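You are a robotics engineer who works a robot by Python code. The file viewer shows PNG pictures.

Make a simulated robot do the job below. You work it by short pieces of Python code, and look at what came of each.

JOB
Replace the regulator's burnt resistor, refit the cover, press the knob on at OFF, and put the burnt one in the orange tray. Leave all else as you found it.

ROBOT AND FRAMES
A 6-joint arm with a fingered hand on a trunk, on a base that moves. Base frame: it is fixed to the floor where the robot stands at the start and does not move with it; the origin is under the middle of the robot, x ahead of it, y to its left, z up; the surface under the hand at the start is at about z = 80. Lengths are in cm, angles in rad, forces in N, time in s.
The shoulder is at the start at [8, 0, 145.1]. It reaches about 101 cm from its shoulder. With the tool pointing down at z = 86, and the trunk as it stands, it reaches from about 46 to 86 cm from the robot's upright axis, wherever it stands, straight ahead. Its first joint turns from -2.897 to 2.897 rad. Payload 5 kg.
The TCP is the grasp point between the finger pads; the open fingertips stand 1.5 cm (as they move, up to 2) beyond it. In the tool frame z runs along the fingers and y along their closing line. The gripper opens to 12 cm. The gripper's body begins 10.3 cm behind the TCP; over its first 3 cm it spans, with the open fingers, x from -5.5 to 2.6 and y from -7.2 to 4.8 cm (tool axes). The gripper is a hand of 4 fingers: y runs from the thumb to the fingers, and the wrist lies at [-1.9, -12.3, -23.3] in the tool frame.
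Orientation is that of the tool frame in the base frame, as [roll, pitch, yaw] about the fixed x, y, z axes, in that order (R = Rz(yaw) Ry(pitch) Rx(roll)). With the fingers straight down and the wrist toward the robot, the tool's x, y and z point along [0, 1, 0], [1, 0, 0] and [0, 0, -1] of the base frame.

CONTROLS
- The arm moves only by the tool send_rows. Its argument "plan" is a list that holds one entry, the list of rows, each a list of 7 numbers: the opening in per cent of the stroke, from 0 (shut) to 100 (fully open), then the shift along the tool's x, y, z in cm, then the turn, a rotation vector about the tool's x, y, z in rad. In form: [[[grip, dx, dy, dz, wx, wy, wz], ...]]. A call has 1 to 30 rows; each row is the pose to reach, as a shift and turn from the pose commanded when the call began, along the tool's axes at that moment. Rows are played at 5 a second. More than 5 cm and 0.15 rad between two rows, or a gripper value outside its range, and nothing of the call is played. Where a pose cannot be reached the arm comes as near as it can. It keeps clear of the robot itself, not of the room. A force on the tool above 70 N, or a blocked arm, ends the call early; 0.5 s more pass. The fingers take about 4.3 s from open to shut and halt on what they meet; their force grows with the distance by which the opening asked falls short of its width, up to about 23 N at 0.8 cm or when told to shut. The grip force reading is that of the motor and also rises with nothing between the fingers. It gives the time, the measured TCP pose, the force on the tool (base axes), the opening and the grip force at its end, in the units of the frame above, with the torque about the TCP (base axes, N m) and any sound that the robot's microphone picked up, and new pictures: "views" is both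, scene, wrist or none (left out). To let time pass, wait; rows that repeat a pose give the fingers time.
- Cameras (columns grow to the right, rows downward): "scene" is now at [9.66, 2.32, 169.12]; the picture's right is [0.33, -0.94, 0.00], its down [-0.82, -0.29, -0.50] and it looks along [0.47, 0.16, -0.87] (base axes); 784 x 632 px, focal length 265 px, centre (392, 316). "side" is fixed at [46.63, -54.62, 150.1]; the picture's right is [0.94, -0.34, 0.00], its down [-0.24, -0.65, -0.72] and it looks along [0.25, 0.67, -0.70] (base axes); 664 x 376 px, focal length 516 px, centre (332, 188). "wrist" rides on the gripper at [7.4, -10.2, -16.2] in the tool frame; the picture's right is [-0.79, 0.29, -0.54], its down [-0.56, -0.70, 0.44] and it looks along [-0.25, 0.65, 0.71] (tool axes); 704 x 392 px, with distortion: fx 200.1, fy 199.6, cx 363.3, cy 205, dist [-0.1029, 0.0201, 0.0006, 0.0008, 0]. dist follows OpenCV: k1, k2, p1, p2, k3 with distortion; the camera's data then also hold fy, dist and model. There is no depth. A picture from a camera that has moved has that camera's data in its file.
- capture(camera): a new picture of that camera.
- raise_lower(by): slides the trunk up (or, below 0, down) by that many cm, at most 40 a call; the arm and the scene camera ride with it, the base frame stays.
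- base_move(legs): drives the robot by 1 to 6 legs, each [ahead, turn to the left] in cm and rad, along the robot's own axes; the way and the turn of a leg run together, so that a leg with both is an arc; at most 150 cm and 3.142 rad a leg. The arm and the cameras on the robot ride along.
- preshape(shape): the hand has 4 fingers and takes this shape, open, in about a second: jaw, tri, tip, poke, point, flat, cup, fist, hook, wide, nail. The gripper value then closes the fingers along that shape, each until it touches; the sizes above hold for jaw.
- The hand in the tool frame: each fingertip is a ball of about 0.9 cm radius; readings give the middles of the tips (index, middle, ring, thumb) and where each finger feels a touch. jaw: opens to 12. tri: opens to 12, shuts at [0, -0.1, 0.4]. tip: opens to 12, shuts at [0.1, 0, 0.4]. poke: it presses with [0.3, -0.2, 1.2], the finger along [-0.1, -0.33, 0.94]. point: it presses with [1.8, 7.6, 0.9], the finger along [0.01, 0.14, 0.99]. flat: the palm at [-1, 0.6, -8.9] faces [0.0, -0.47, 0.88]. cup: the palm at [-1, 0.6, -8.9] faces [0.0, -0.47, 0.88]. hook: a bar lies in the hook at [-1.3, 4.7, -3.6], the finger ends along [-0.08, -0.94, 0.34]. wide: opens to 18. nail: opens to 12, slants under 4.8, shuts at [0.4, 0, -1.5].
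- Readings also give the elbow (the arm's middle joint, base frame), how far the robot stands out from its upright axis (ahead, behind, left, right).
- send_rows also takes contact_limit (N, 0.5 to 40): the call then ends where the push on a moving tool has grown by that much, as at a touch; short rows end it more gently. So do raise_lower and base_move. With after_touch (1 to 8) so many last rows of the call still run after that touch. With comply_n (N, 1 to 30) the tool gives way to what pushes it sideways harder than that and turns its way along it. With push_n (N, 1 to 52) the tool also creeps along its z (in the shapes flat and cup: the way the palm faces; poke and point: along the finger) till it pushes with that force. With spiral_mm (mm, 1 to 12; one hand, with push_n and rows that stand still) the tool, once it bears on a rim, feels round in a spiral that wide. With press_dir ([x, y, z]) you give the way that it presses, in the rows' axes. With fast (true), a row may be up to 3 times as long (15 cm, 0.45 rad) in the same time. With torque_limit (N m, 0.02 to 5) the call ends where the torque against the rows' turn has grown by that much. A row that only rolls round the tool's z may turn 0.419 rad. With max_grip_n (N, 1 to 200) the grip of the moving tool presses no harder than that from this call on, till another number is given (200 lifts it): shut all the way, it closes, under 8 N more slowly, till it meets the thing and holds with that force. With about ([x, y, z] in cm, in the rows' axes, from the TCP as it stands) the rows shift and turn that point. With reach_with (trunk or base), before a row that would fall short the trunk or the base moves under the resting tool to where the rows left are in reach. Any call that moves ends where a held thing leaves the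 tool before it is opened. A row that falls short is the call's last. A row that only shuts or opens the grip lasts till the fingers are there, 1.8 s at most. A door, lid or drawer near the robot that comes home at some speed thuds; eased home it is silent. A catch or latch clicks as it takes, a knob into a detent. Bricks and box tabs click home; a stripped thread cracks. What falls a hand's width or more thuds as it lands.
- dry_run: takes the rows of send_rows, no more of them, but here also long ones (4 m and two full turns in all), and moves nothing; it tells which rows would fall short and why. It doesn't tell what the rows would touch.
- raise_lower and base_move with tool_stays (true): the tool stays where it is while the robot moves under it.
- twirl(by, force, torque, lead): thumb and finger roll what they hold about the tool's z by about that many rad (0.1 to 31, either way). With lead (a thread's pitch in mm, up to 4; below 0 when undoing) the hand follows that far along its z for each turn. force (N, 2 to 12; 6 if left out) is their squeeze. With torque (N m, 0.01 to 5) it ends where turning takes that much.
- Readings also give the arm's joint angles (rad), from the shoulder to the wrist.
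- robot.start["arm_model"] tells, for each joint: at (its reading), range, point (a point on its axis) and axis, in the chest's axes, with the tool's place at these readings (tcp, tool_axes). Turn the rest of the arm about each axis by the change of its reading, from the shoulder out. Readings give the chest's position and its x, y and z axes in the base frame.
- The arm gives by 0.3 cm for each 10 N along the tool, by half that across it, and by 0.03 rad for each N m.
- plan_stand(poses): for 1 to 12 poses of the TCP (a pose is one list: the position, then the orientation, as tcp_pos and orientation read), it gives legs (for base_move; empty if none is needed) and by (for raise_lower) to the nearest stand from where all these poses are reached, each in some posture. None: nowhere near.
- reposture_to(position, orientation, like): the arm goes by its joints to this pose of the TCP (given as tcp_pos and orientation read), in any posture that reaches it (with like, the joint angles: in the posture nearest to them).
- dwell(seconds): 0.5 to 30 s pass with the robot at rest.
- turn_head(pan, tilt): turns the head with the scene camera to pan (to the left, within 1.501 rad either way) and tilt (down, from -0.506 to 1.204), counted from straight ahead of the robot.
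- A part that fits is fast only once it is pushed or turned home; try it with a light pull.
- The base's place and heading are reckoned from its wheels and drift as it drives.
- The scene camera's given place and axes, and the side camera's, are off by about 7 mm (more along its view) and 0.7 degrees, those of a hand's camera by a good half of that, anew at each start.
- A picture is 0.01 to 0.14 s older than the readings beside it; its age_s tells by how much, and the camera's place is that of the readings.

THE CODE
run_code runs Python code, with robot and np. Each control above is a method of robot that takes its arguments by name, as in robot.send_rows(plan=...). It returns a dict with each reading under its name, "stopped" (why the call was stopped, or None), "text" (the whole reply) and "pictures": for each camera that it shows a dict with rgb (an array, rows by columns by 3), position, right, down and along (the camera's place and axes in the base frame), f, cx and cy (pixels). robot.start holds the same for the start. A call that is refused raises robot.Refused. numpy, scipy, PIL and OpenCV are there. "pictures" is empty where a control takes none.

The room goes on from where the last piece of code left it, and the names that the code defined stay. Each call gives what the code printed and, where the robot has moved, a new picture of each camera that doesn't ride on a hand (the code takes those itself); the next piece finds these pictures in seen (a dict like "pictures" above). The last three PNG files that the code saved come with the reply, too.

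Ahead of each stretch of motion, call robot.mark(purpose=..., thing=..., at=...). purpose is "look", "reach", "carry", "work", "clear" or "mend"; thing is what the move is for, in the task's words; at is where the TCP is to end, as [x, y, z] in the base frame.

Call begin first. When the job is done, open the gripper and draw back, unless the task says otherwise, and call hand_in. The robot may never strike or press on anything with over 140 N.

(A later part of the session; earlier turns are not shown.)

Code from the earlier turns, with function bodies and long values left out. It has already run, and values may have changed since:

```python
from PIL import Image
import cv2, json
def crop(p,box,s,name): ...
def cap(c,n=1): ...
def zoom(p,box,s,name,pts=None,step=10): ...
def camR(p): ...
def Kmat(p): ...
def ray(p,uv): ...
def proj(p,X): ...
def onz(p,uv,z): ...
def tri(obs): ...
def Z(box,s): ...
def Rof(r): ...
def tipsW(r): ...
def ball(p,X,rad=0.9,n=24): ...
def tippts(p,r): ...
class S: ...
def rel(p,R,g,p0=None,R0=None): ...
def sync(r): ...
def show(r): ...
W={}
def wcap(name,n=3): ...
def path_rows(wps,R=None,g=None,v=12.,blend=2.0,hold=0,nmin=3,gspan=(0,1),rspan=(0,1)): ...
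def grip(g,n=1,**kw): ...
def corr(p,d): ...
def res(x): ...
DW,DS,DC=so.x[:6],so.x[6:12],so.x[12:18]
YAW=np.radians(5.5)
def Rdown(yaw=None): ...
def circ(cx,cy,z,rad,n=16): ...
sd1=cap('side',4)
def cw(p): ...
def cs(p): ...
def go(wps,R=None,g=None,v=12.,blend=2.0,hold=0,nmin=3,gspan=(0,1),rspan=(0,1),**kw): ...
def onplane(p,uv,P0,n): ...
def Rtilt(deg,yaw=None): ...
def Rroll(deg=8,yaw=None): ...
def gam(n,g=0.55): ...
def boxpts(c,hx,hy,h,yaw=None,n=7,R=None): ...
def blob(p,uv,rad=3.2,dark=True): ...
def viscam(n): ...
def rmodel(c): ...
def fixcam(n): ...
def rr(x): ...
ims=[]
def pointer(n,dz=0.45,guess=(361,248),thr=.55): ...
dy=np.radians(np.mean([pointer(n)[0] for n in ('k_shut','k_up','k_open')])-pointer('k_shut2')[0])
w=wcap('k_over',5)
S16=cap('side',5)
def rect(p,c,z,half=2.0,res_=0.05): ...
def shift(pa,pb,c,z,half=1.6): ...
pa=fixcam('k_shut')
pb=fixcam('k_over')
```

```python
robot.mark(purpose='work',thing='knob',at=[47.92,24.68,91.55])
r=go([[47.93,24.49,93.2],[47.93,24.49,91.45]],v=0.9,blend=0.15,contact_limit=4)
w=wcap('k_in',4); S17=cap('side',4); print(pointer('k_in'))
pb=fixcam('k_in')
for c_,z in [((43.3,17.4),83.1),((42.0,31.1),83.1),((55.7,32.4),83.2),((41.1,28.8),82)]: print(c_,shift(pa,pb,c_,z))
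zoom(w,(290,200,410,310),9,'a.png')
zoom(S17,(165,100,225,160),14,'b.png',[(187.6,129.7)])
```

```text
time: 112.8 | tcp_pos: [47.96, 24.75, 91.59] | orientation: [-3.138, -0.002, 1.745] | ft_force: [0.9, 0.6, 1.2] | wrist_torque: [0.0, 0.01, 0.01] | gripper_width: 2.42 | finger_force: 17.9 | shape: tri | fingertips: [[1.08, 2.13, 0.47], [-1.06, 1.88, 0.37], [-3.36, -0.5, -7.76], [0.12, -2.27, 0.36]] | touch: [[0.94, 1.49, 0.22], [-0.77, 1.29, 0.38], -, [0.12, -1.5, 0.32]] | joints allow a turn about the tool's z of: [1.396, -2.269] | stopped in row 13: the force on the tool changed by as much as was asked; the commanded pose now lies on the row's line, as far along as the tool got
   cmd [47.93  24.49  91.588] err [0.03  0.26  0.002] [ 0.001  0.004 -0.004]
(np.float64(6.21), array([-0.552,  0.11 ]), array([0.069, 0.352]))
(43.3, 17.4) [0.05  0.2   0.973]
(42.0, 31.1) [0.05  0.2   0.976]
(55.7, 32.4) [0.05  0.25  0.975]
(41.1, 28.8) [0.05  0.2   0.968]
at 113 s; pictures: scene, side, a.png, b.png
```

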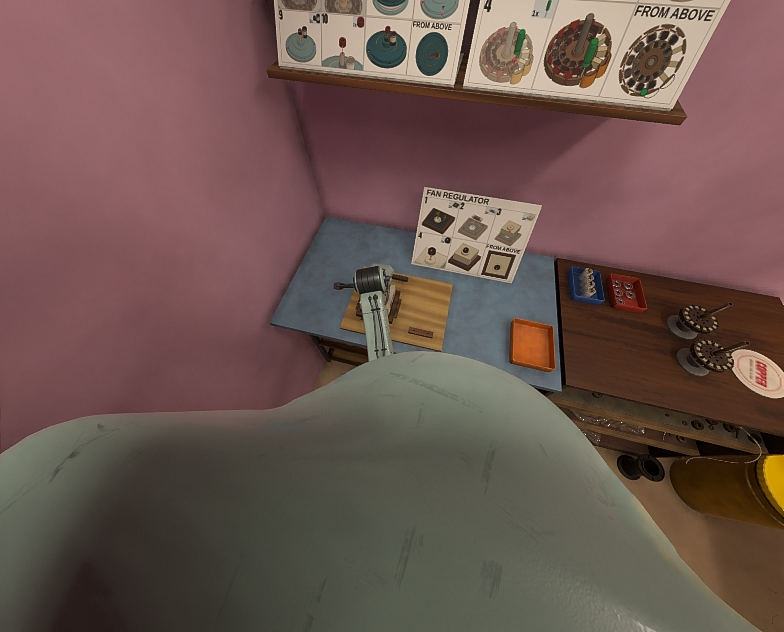

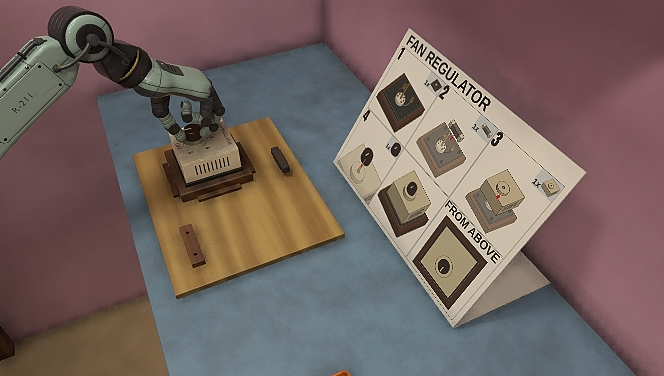

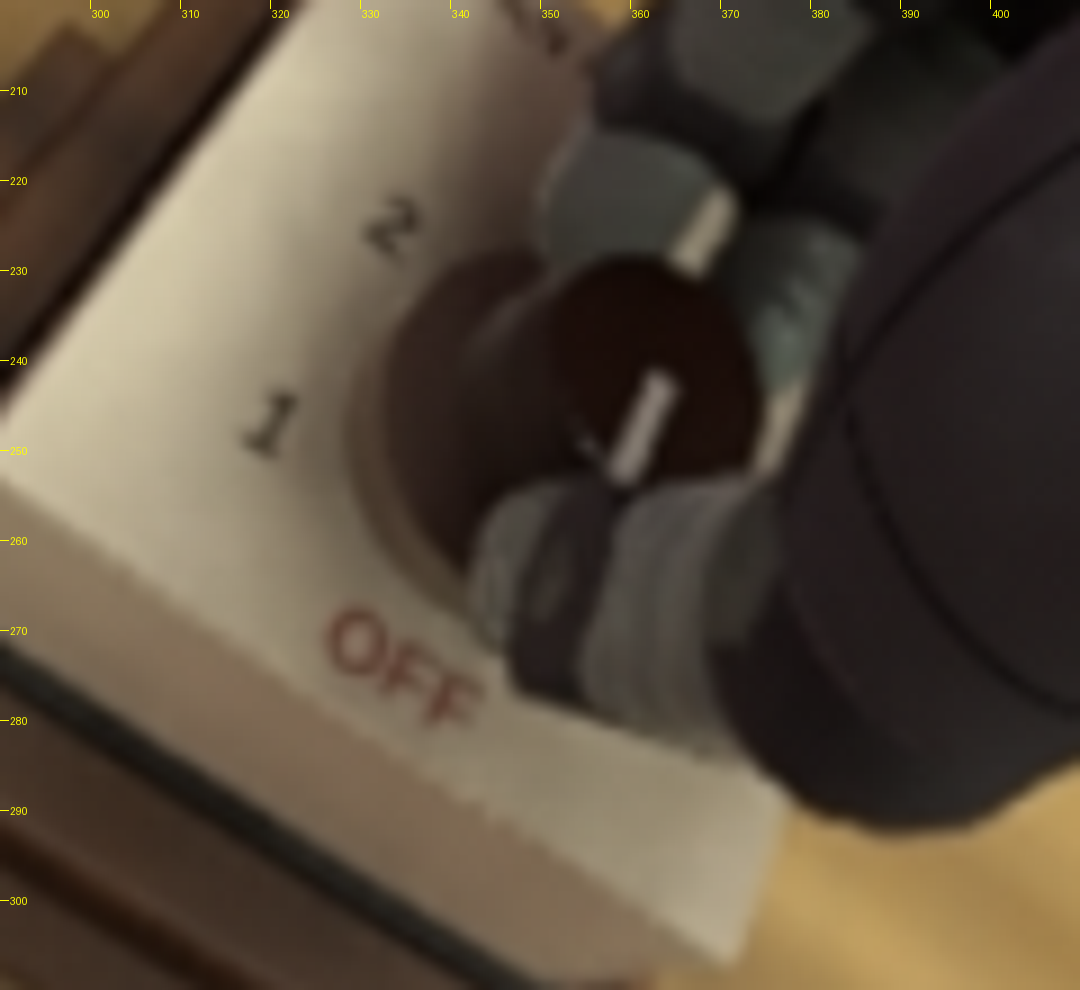

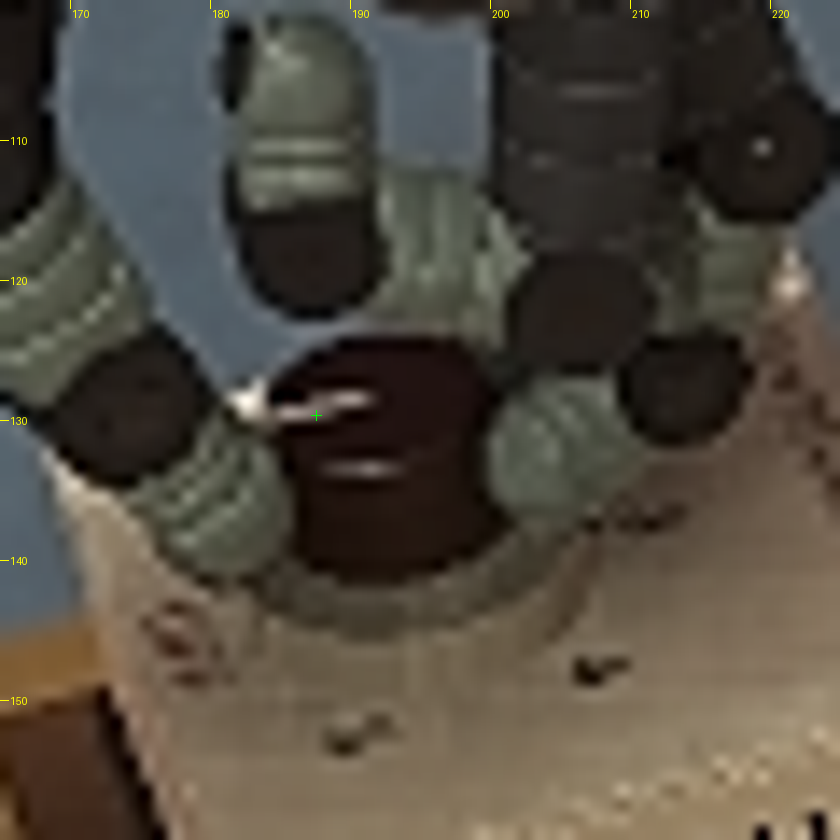

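```python
r=go([[47.92,24.51,90.85]],v=0.6,contact_limit=18)
w=wcap('k_in2',4); S17=cap('side',4); print(pointer('k_in2'))
zoom(S17,(165,100,225,160),14,'b.png',[(187.6,129.7)])
```

```text
time: 114.4 | tcp_pos: [48.02, 24.75, 91.52] | orientation: [3.137, -0.002, 1.743] | ft_force: [-0.1, -0.2, 11.9] | wrist_torque: [0.01, 0.0, -0.02] | gripper_width: 2.42 | finger_force: 17.9 | shape: tri | fingertips: [[1.04, 1.98, 0.38], [-1.06, 1.88, 0.37], [-3.36, -0.5, -7.76], [-0.08, -2.22, 0.28]] | touch: [[0.76, 1.52, 0.3], [-0.73, 1.37, 0.45], -, [0.07, -1.53, 0.32]] | joints allow a turn about the tool's z of: [1.396, -2.443] | heard: snap
   cmd [47.92 24.51 90.85] err [0.1  0.24 0.67] [ 0.003 -0.004 -0.006]
(np.float64(5.56), array([-0.606,  0.093]), array([0.069, 0.349]))
at 114 s; pictures: scene, side, b.png
```

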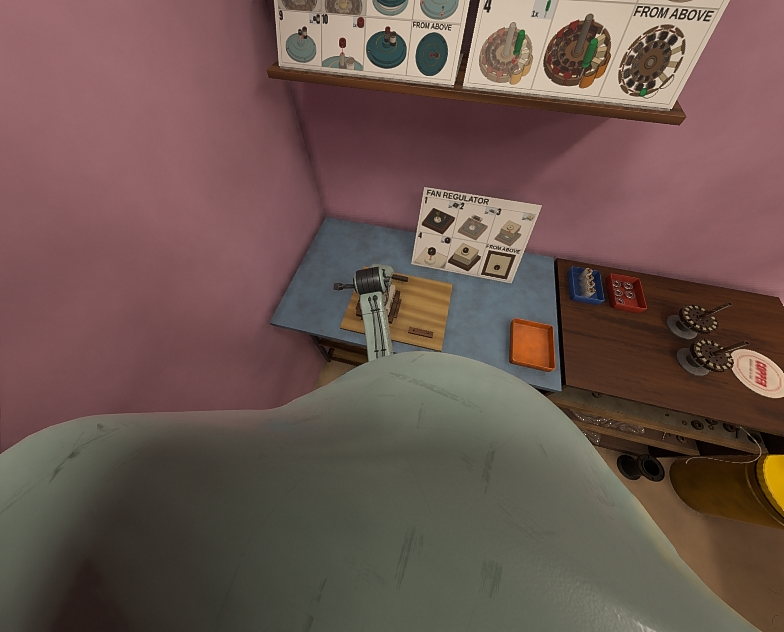

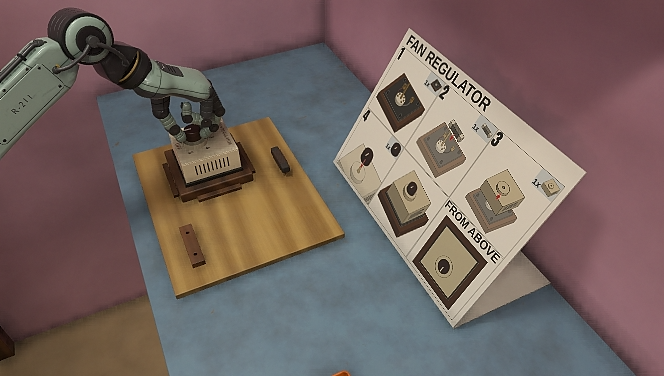

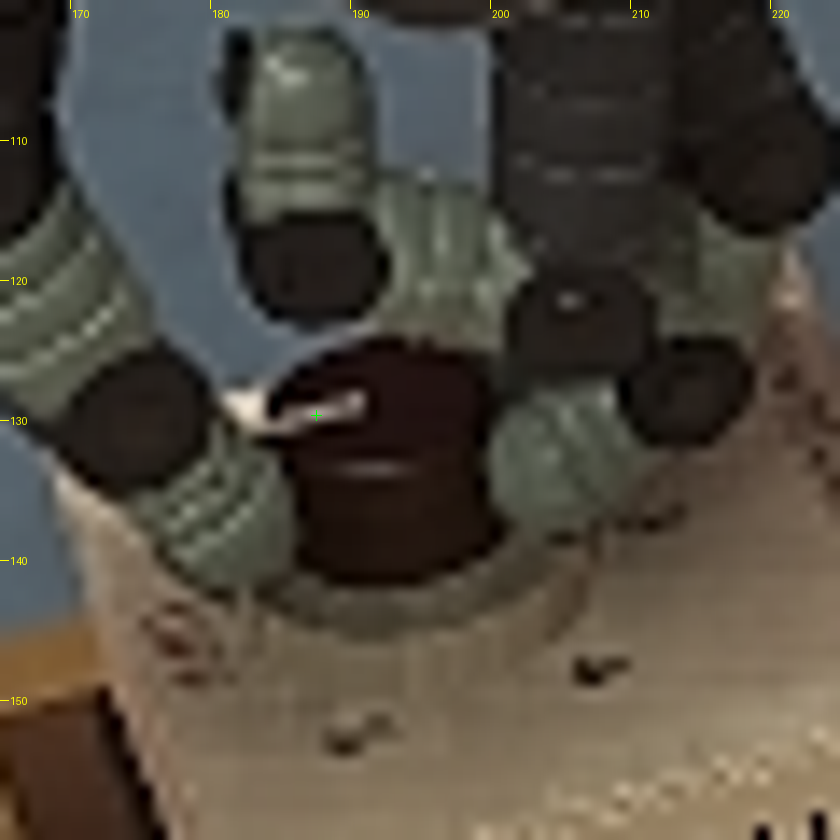

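```python
r=go([[47.84,24.53,91.75]],v=1.0,hold=2)
S18=cap('side',4); sc2=cap('scene',4)
BPc=np.array([63.25,21.03,83.5])
zoom(S18,(255,130,310,190),14,'b.png',proj(cs(S18),boxpts(BPc,.8,3.3,1.35))); gam('b.png',.6)
zoom(sc2,(495,305,575,390),11,'c.png')
zoom(W['back'],(435,295,510,392),9,'a.png')
```

```text
time: 115.9 | tcp_pos: [47.85, 24.59, 91.62] | orientation: [-3.137, -0.001, 1.744] | ft_force: [2.1, 1.4, -3.8] | mean force: [3.2, 1.31, -3.35] | wrist_torque: [0.01, -0.04, 0.0] | gripper_width: 2.37 | finger_force: 17.6 | shape: tri | fingertips: [[1.19, 2.11, 0.4], [-1.06, 1.88, 0.37], [-3.36, -0.5, -7.76], [-0.08, -2.22, 0.28]] | touch: [[0.86, 1.48, 0.28], [-0.8, 1.38, 0.43], -, [0.08, -1.47, 0.31]] | joints allow a turn about the tool's z of: [1.396, -2.269]
   cmd [47.84 24.53 91.75] err [ 0.01  0.06 -0.13] [ 0.     0.005 -0.005]
at 116 s; pictures: scene, side, b.png, c.png, a.png
```

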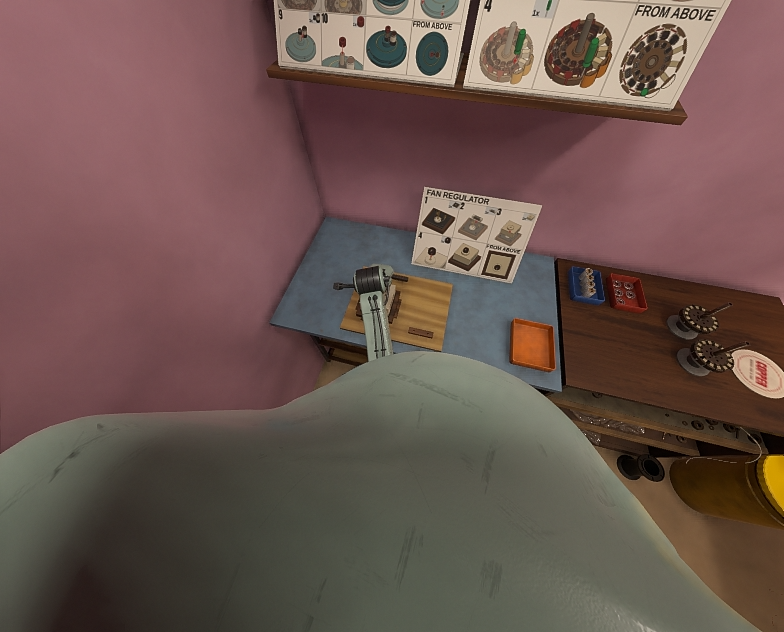

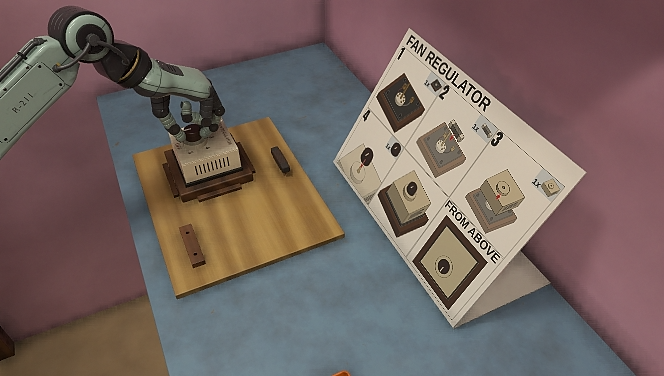

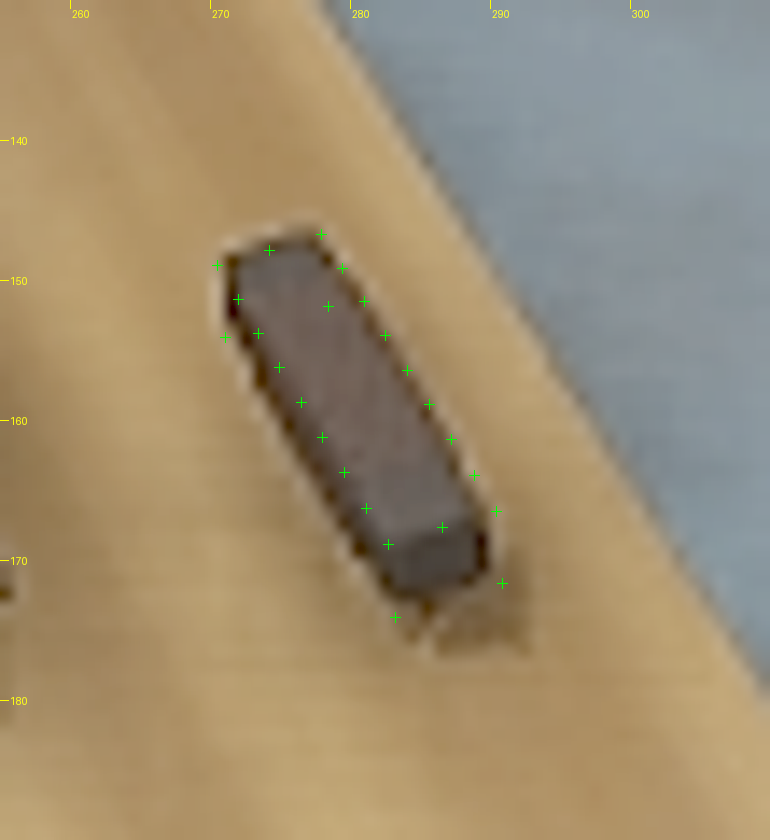

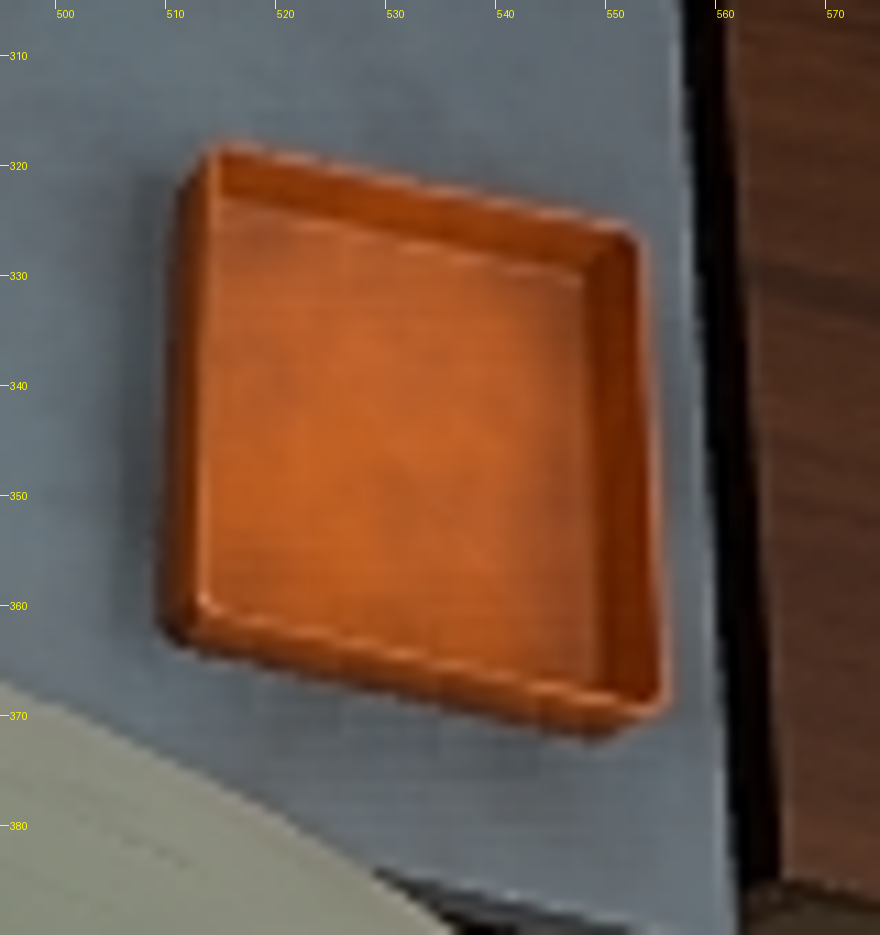

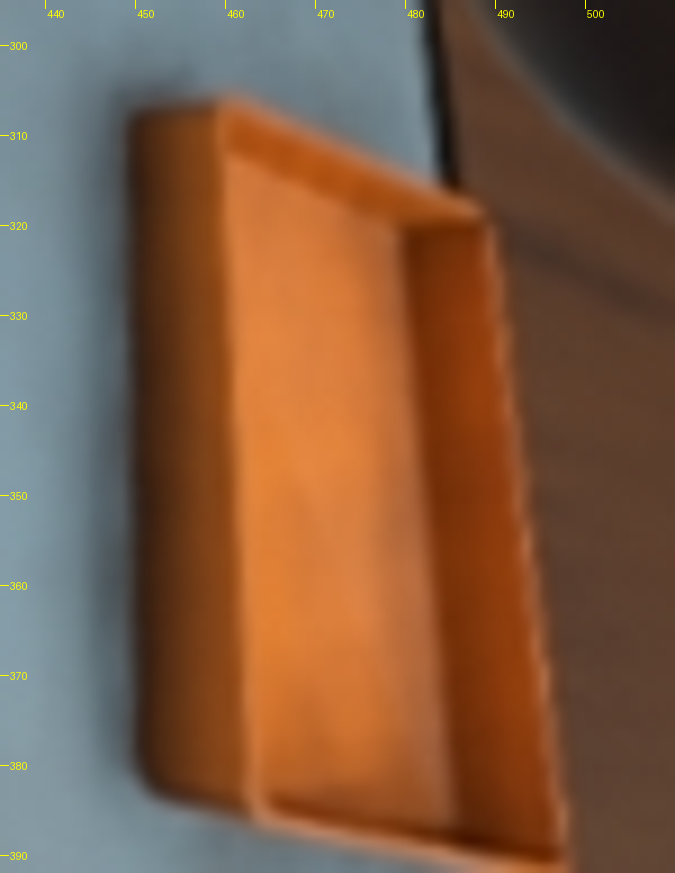

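```python
zt=Z((495,305),11); zw=Z((435,295),9); sq=corr(sc2,DC); pw=fixcam('back')
TR=[tri([(sq,zt(*a_)),(pw,zw(*b_))]) for a_,b_ in [((210,140),(217,94)),((643,228),(489,210)),((668,715),(570,868)),((200,610),(251,820))]]; print(TR); TC=np.mean([t[0] for t in TR],0); print(TC, tri([(sq,zt(583,277)),(pw,zw(402,228))]))
robot.mark(purpose='clear',thing='knob',at=[47.9,24.6,95])
r=grip(4.0)
wk3=wcap('k_rel2',4); print(pointer('k_rel2',0.35))
robot.mark(purpose='reach',thing='burnt resistor',at=[63.3,21.1,83.25])
r=go([[47.9,24.55,95.2],[63.35,21.05,95.2],[63.35,21.05,85.8]],Rdown(),g=3.0,v=11,blend=2.2,gspan=(.35,.7),rspan=(.15,.7))
w=wcap('b_hover2',4); p=fixcam('b_hover2')
zoom(w,(295,190,405,300),9,'a.png',proj(p,boxpts(BPc,.8,3.3,1.35))); gam('a.png',.7)
S19=cap('side',4); zoom(S19,(150,105,280,215),9,'b.png')
```

```text
[(array([ 59.61 , -24.584,  83.168]), array([0.018, 0.018])), (array([ 60.98 , -38.379,  83.294]), array([0.146, 0.146])), (array([ 44.267, -39.992,  83.242]), array([0.285, 0.285])), (array([ 42.788, -26.212,  83.26 ]), array([0.085, 0.085]))]
[ 51.911 -32.292  83.241] (array([ 60.375, -37.879,  80.575]), array([0.194, 0.194]))
time: 117.8 | tcp_pos: [47.79, 24.66, 91.71] | orientation: [-3.137, -0.001, 1.745] | ft_force: [-0.1, -0.6, -0.2] | mean force: [1.24, 0.38, -0.54] | wrist_torque: [0.01, 0.01, -0.02] | gripper_width: 3.99 | finger_force: 0.1 | shape: tri | fingertips: [[1.17, 2.94, 0.49], [-1.14, 2.89, 0.43], [-3.28, -0.74, -6.54], [-0.01, -2.99, 0.41]] | joints allow a turn about the tool's z of: [1.396, -2.269]
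   tips [[50.48, 26.32, 91.21], [50.83, 24.04, 91.27], [47.66, 21.3, 98.25], [44.85, 24.13, 91.31]]
(np.float64(4.25), array([-0.527,  0.1  ]), array([0.071, 0.356]))
time: 120.7 | tcp_pos: [63.33, 21.11, 85.99] | orientation: [3.14, -0.001, 1.67] | ft_force: [-1.2, -0.4, -0.2] | wrist_torque: [-0.02, -0.01, 0.01] | gripper_width: 3.16 | finger_force: 0.0 | shape: tri | fingertips: [[1.16, 2.59, 0.34], [-1.17, 2.39, 0.53], [-3.28, -0.74, -6.54], [0.06, -2.57, 0.23]] | joints allow a turn about the tool's z of: [1.222, -1.396]
   cmd [63.35 21.05 85.8 ] err [-0.02  0.06  0.19] [ 0.001 -0.001  0.003]
at 121 s; pictures: scene, side, a.png, b.png
```

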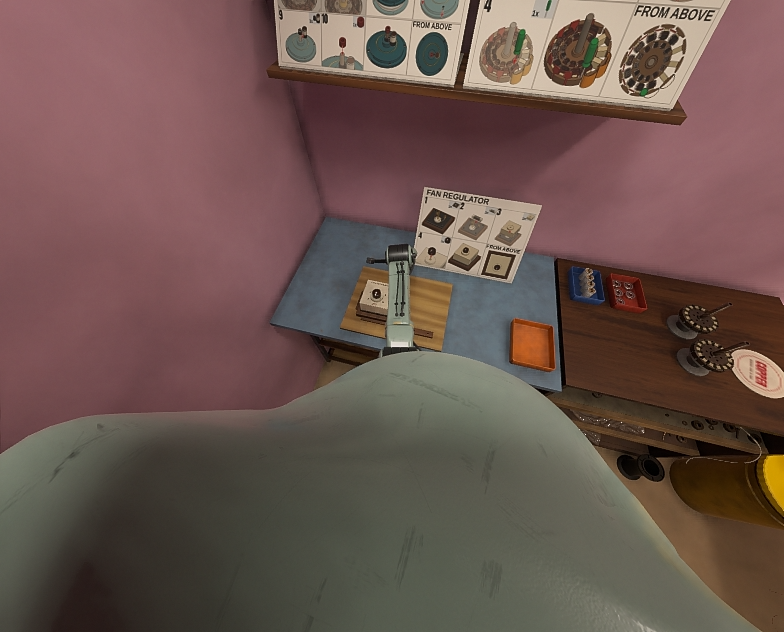

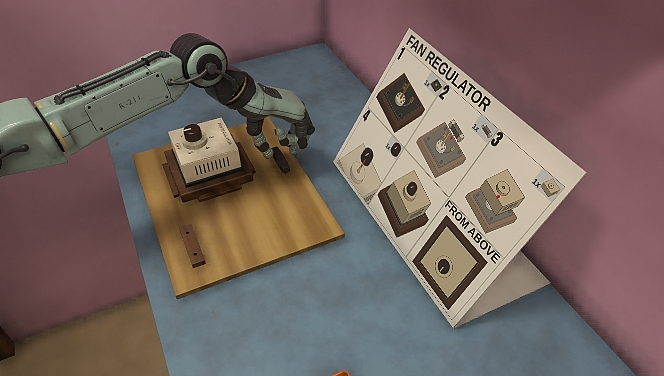

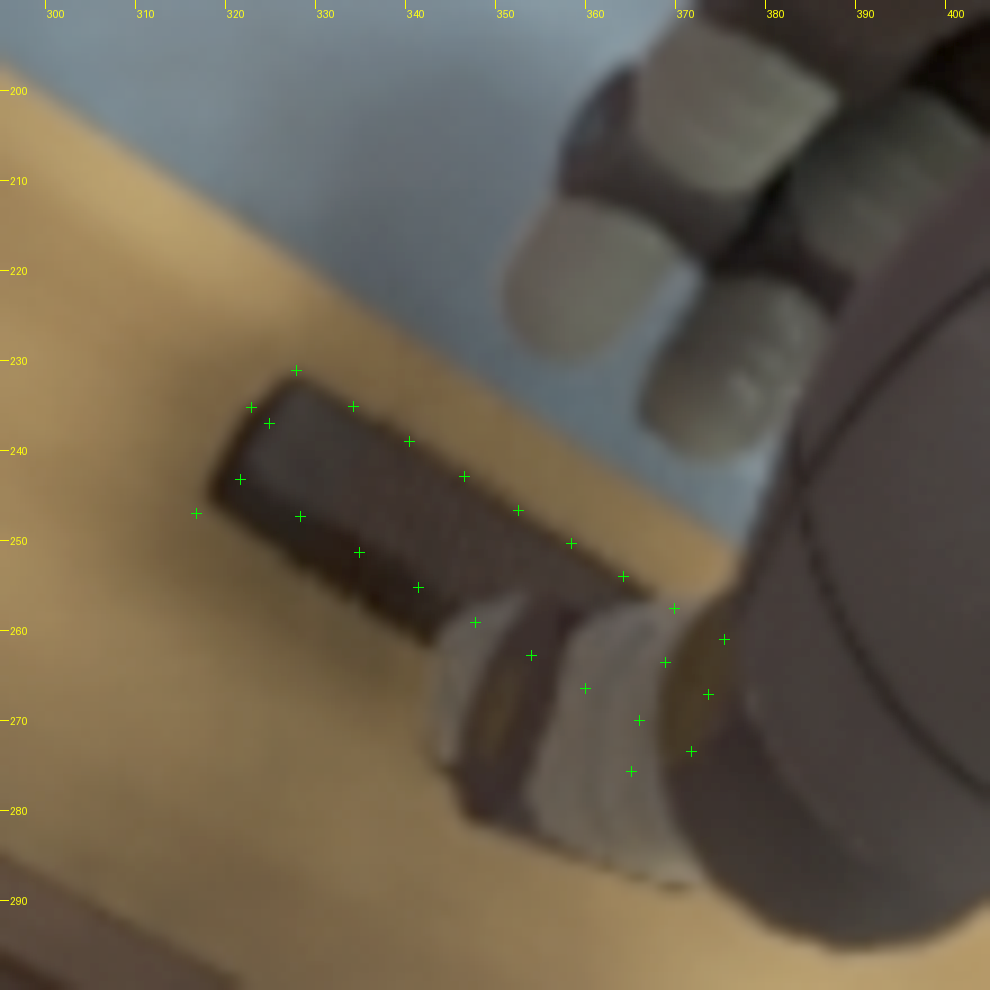

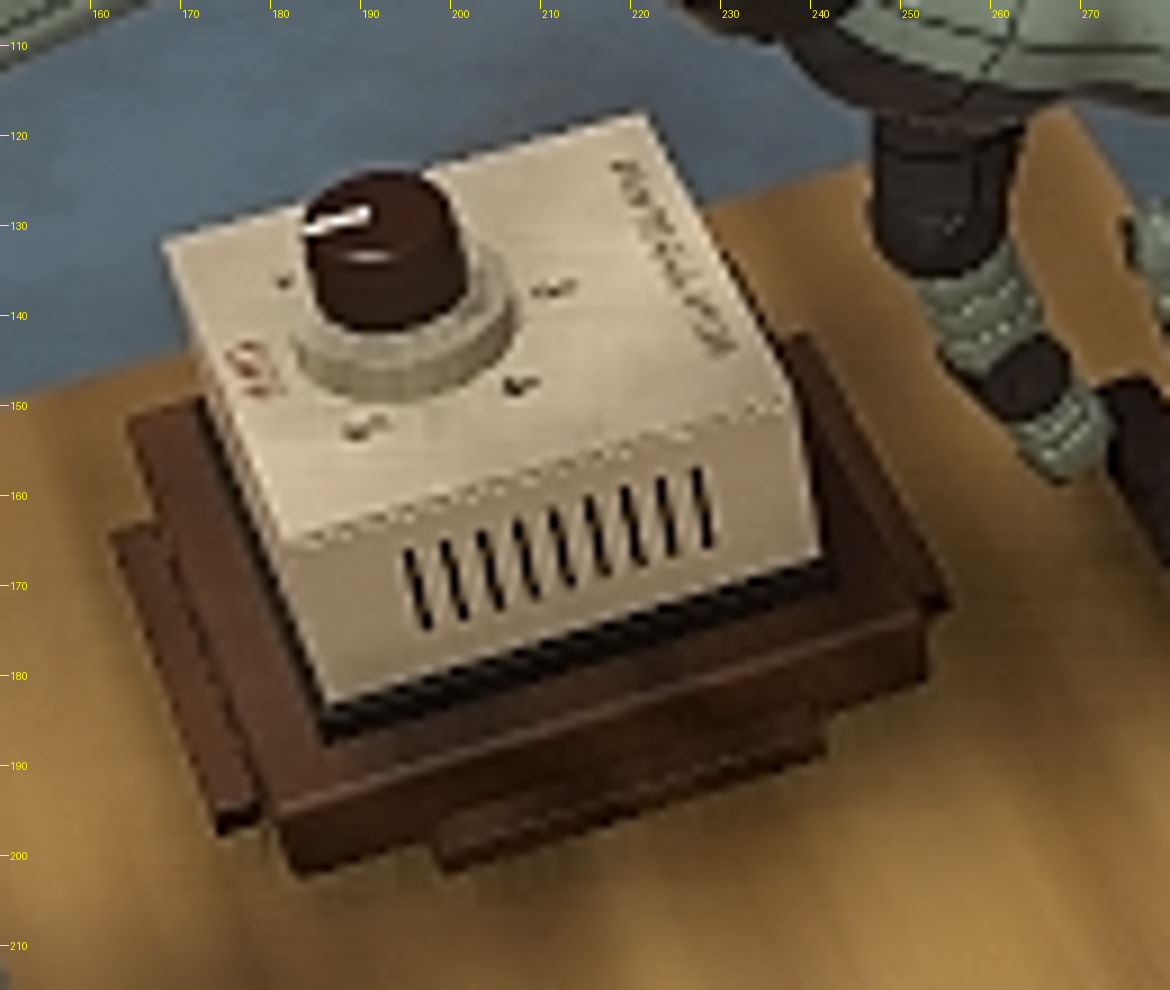

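```python
r=go([[63.33,21.05,83.15]],g=2.7,v=3,contact_limit=3)
r=grip(0,n=2,max_grip_n=10)
assert r['finger_force']>5 and r['gripper_width']>0.7
TP=np.array([51.5,-32.3]); wps=[[63.33,21.05,89],[*TP,89],[*TP,83.7]]; Rt=Rdown(-0.2)
rows=path_rows(wps,Rt,v=14,blend=3.5,rspan=(.15,.85))[0]
t=robot.dry_run(plan=[rows])['text']; print(t); assert t.startswith('every')
robot.mark(purpose='carry',thing='burnt resistor',at=[*TP,82.5])
r=go(wps,Rt,v=14,blend=3.5,rspan=(.15,.85))
assert not r['stopped']
r=go([[*TP,81.9]],v=1.2,contact_limit=2.0)
w=wcap('t_down'); zoom(w,(200,120,520,392),3.5,'a.png',step=20)
```

```text
time: 122.5 | tcp_pos: [63.13, 21.14, 83.17] | orientation: [3.14, -0.001, 1.67] | ft_force: [0.3, -0.7, 0.6] | wrist_torque: [0.02, -0.01, -0.01] | gripper_width: 2.96 | finger_force: 0.0 | shape: tri | fingertips: [[1.13, 2.29, 0.45], [-1.13, 2.15, 0.38], [-3.24, -0.78, -6.48], [-0.02, -2.3, 0.27]] | joints allow a turn about the tool's z of: [1.047, -1.222]
   cmd [63.33 21.05 83.15] err [-0.2   0.09  0.02] [ 0.001 -0.001  0.003]
time: 124.2 | tcp_pos: [63.13, 21.14, 83.18] | orientation: [3.139, -0.001, 1.67] | ft_force: [-1.2, 0.9, 0.6] | mean force: [0.01, 0.11, 0.01] | wrist_torque: [-0.04, -0.01, 0.06] | gripper_width: 1.26 | finger_force: 9.9 | shape: tri | fingertips: [[1.09, 1.52, 0.45], [-1.18, 1.51, 0.43], [-3.31, -0.84, -7.31], [-0.01, -1.47, 0.24]] | touch: [[1.15, 0.78, 0.43], [-1.15, 0.85, 0.39], -, [-0.02, -0.81, 0.42]] | joints allow a turn about the tool's z of: [1.047, -1.222]
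   tips [[64.54, 22.38, 82.74], [64.75, 20.12, 82.75], [62.6, 17.75, 90.48], [61.67, 20.98, 82.94]]
every row is in reach
fingertips at the last pose, as now bent (base frame): [[53.1, -31.4, 83.3], [52.7, -33.6, 83.4], [50.0, -35.3, 91.1], [49.9, -31.9, 83.5]]
time: 129.1 | tcp_pos: [51.36, -32.21, 83.76] | orientation: [3.14, 0.003, 1.374] | ft_force: [-0.1, -0.9, -1.3] | wrist_torque: [-0.01, -0.01, 0.0] | gripper_width: 1.33 | finger_force: 10.1 | shape: tri | fingertips: [[1.14, 1.51, 0.43], [-1.18, 1.51, 0.43], [-3.41, -0.53, -7.86], [-0.01, -1.47, 0.24]] | touch: [[1.09, 0.89, 0.43], [-1.11, 0.79, 0.35], -, [-0.03, -0.87, 0.28]] | joints allow a turn about the tool's z of: [2.269, -1.222]
   cmd [ 51.5 -32.3  83.7] err [-0.14  0.09  0.06] [-0.003 -0.001  0.003]
time: 131.2 | tcp_pos: [51.55, -32.28, 82.29] | orientation: [3.14, 0.003, 1.374] | ft_force: [0.0, 0.4, 1.5] | wrist_torque: [0.0, -0.02, 0.01] | gripper_width: 1.46 | finger_force: 9.8 | shape: tri | fingertips: [[1.14, 1.51, 0.43], [-1.18, 1.51, 0.43], [-3.41, -0.53, -7.86], [0.05, -1.61, 0.3]] | touch: [[1.08, 0.84, 0.34], [-1.04, 0.81, 0.41], -, [0.0, -0.82, 0.31]] | joints allow a turn about the tool's z of: [2.094, -1.047] | stopped in row 8: the force on the tool changed by as much as was asked; the commanded pose now lies on the row's line, as far along as the tool got
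   cmd [ 51.5   -32.3    82.291] err [ 0.05   0.02  -0.001] [-0.003 -0.001  0.003]
at 131 s; pictures: scene, side, a.png
```

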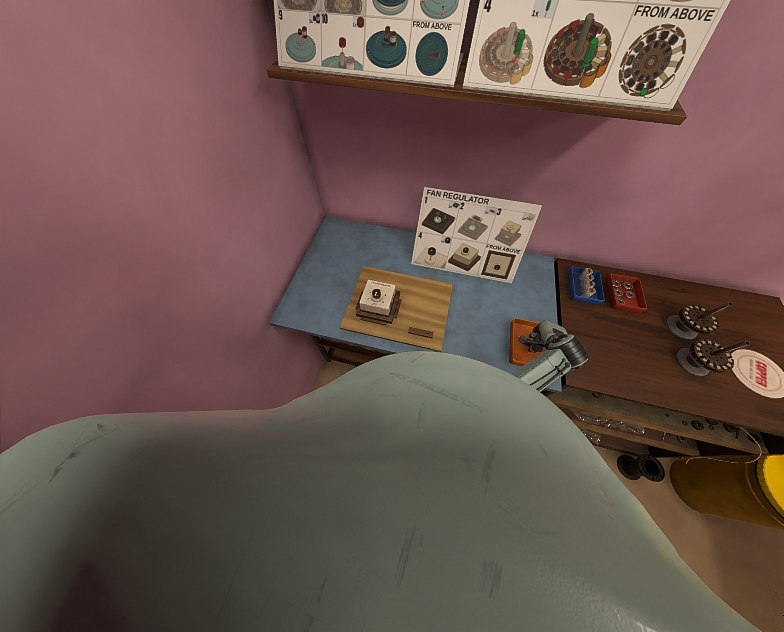

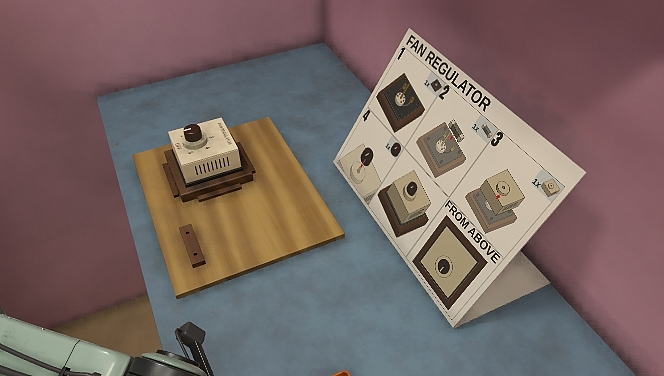

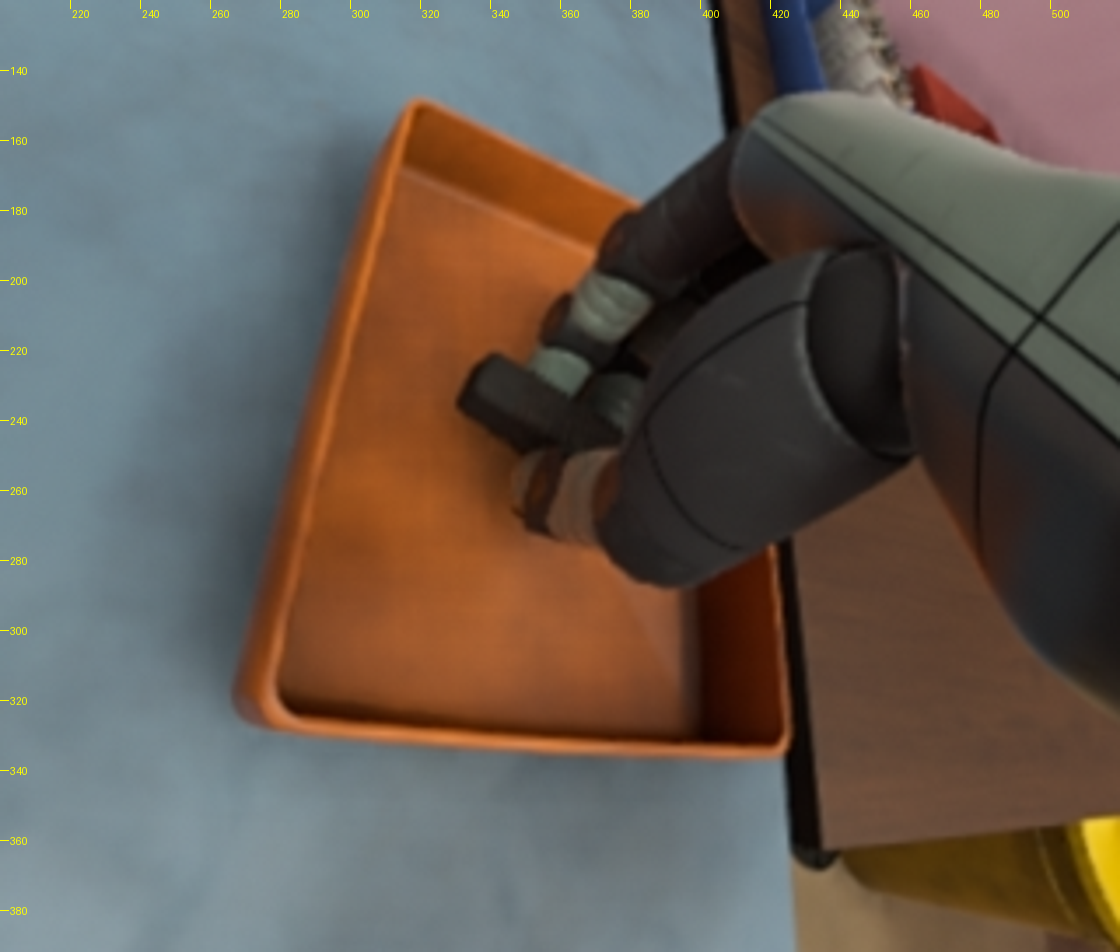

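```python
robot.mark(purpose='clear',thing='burnt resistor',at=[*TP,99])
r=grip(4.2)
r=go([[*TP,99]],g=12,v=7,gspan=(.3,.7))
w=wcap('end',3); Se=cap('side',4); sce=cap('scene',4)
zoom(w,(220,190,420,360),5,'a.png',step=20)
zoom(sce,(320,240,660,400),4,'c.png',step=20)
ims=[]
for p in (sd1,Se):
    zoom(p,(158,110,262,206),8,'b.png'); ims.append(np.array(Image.open('b.png')))
Image.fromarray(np.hstack(ims)).save('b.png')
```

```text
time: 132.8 | tcp_pos: [51.56, -32.29, 82.26] | orientation: [3.14, 0.003, 1.374] | ft_force: [0.3, 0.2, -0.1] | mean force: [0.21, 0.13, 0.73] | wrist_torque: [0.03, 0.03, 0.02] | gripper_width: 4.25 | finger_force: 0.0 | shape: tri | fingertips: [[1.06, 2.94, 0.57], [-1.13, 2.86, 0.5], [-3.34, -0.8, -6.63], [-0.01, -3.14, 0.33]] | joints allow a turn about the tool's z of: [2.094, -1.047]
   tips [[54.65, -31.83, 81.69], [54.14, -33.96, 81.77], [50.12, -35.39, 88.9], [48.48, -31.69, 81.93]]
time: 135.7 | tcp_pos: [51.49, -32.17, 98.99] | orientation: [3.14, 0.003, 1.374] | ft_force: [0.6, -0.1, 0.2] | wrist_torque: [0.02, -0.03, -0.02] | gripper_width: 11.31 | finger_force: 0.2 | shape: tri | fingertips: [[1.0, 6.3, 0.64], [-1.1, 6.75, 0.47], [-3.34, -0.8, -6.63], [0.01, -6.91, 0.16]] | joints allow a turn about the tool's z of: [1.92, -1.92]
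   cmd [ 51.5 -32.3  99. ] err [-0.01  0.13 -0.01] [-0.003 -0.001  0.003]
at 136 s; pictures: scene, side, a.png, c.png, b.png
```

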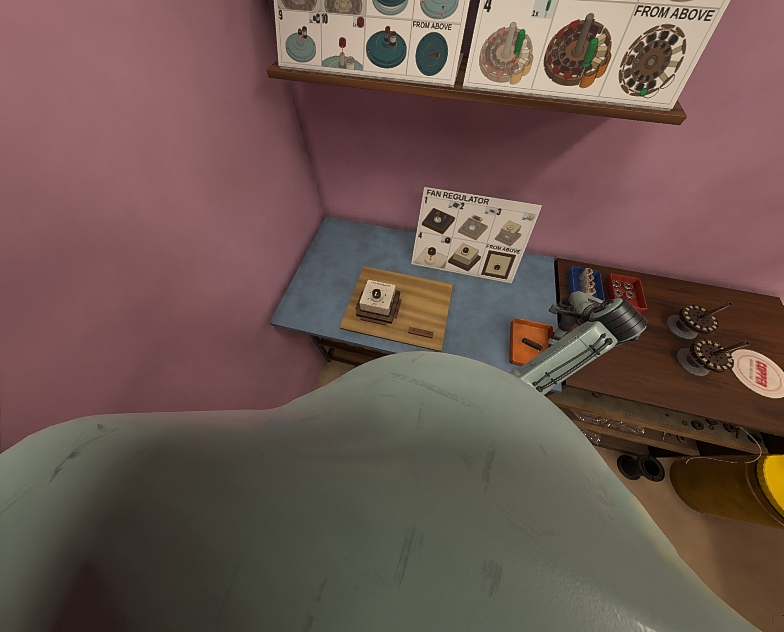

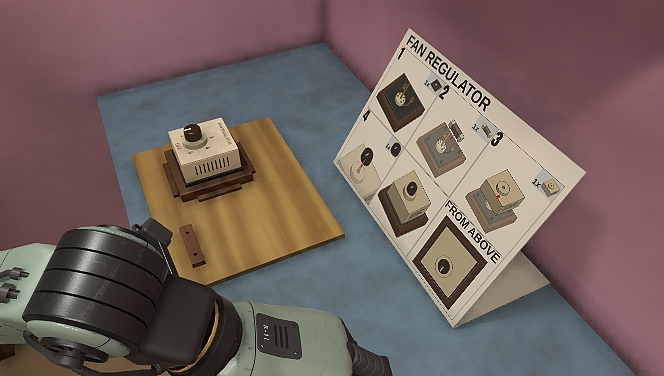

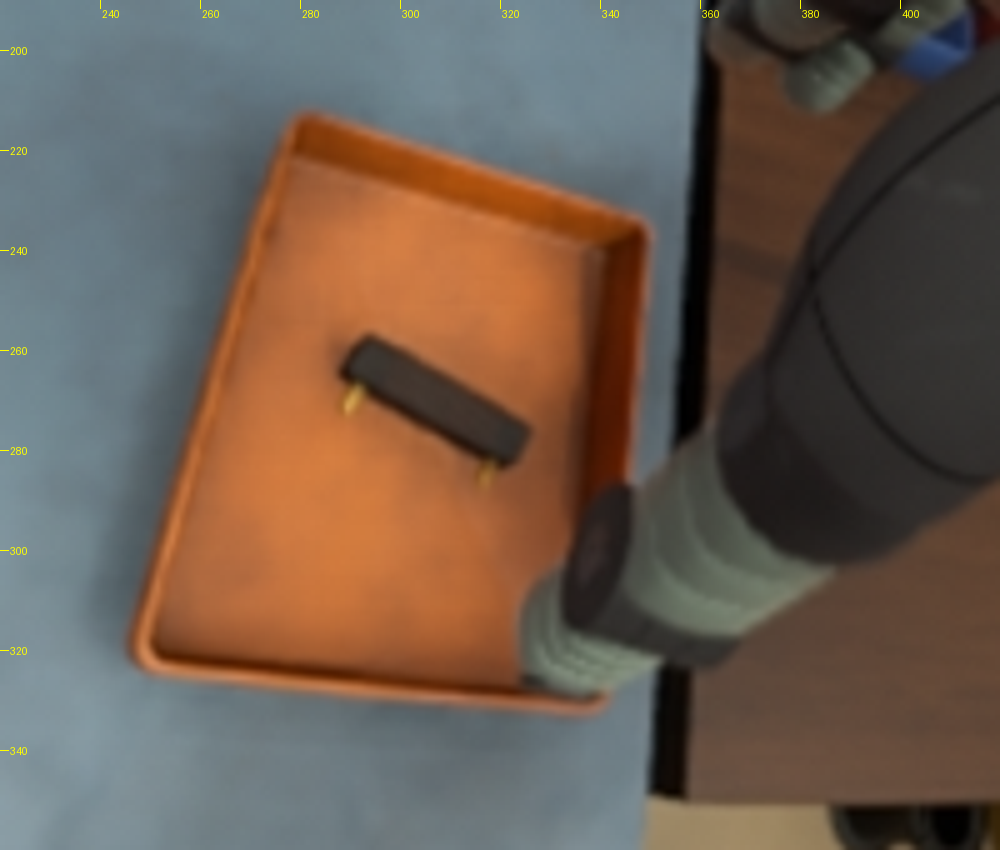

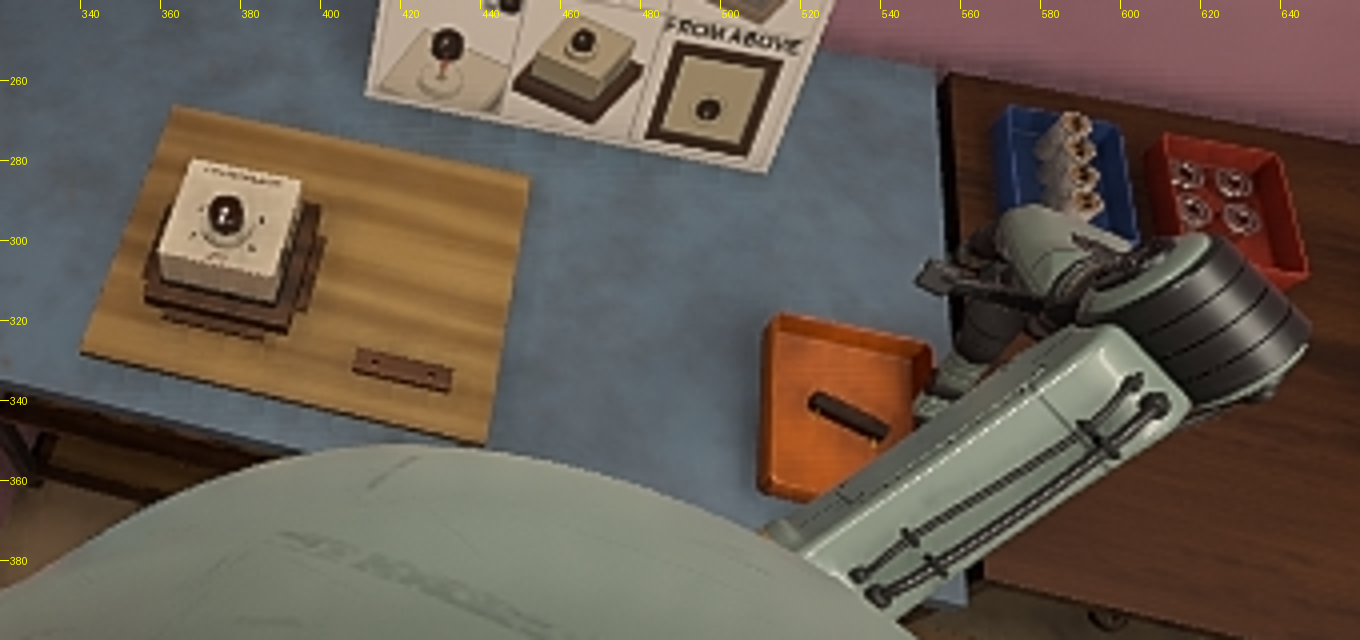

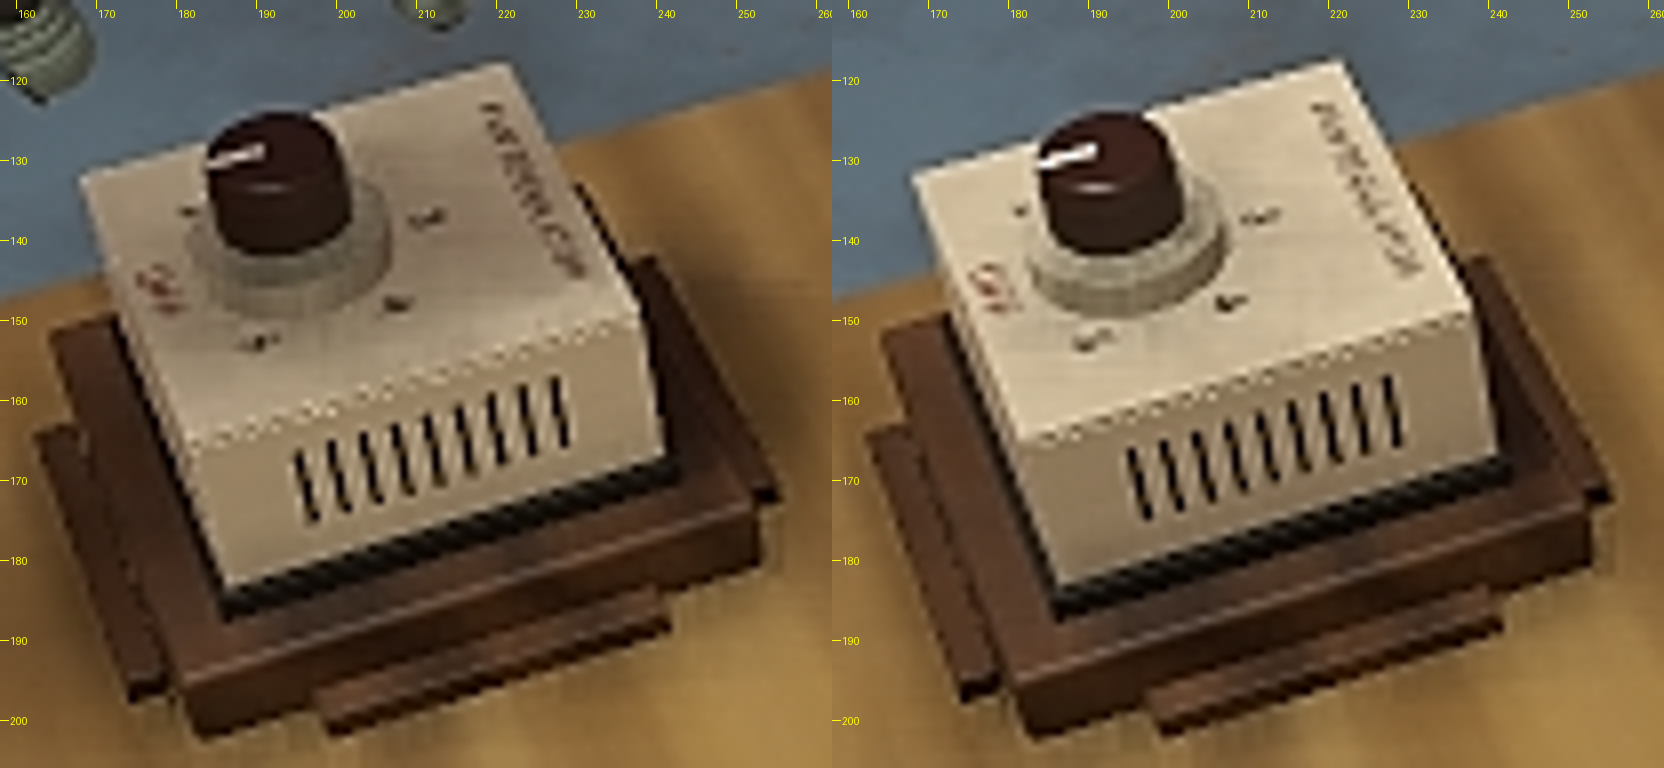

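Request:
hand_in()

```text
Handed in.
```

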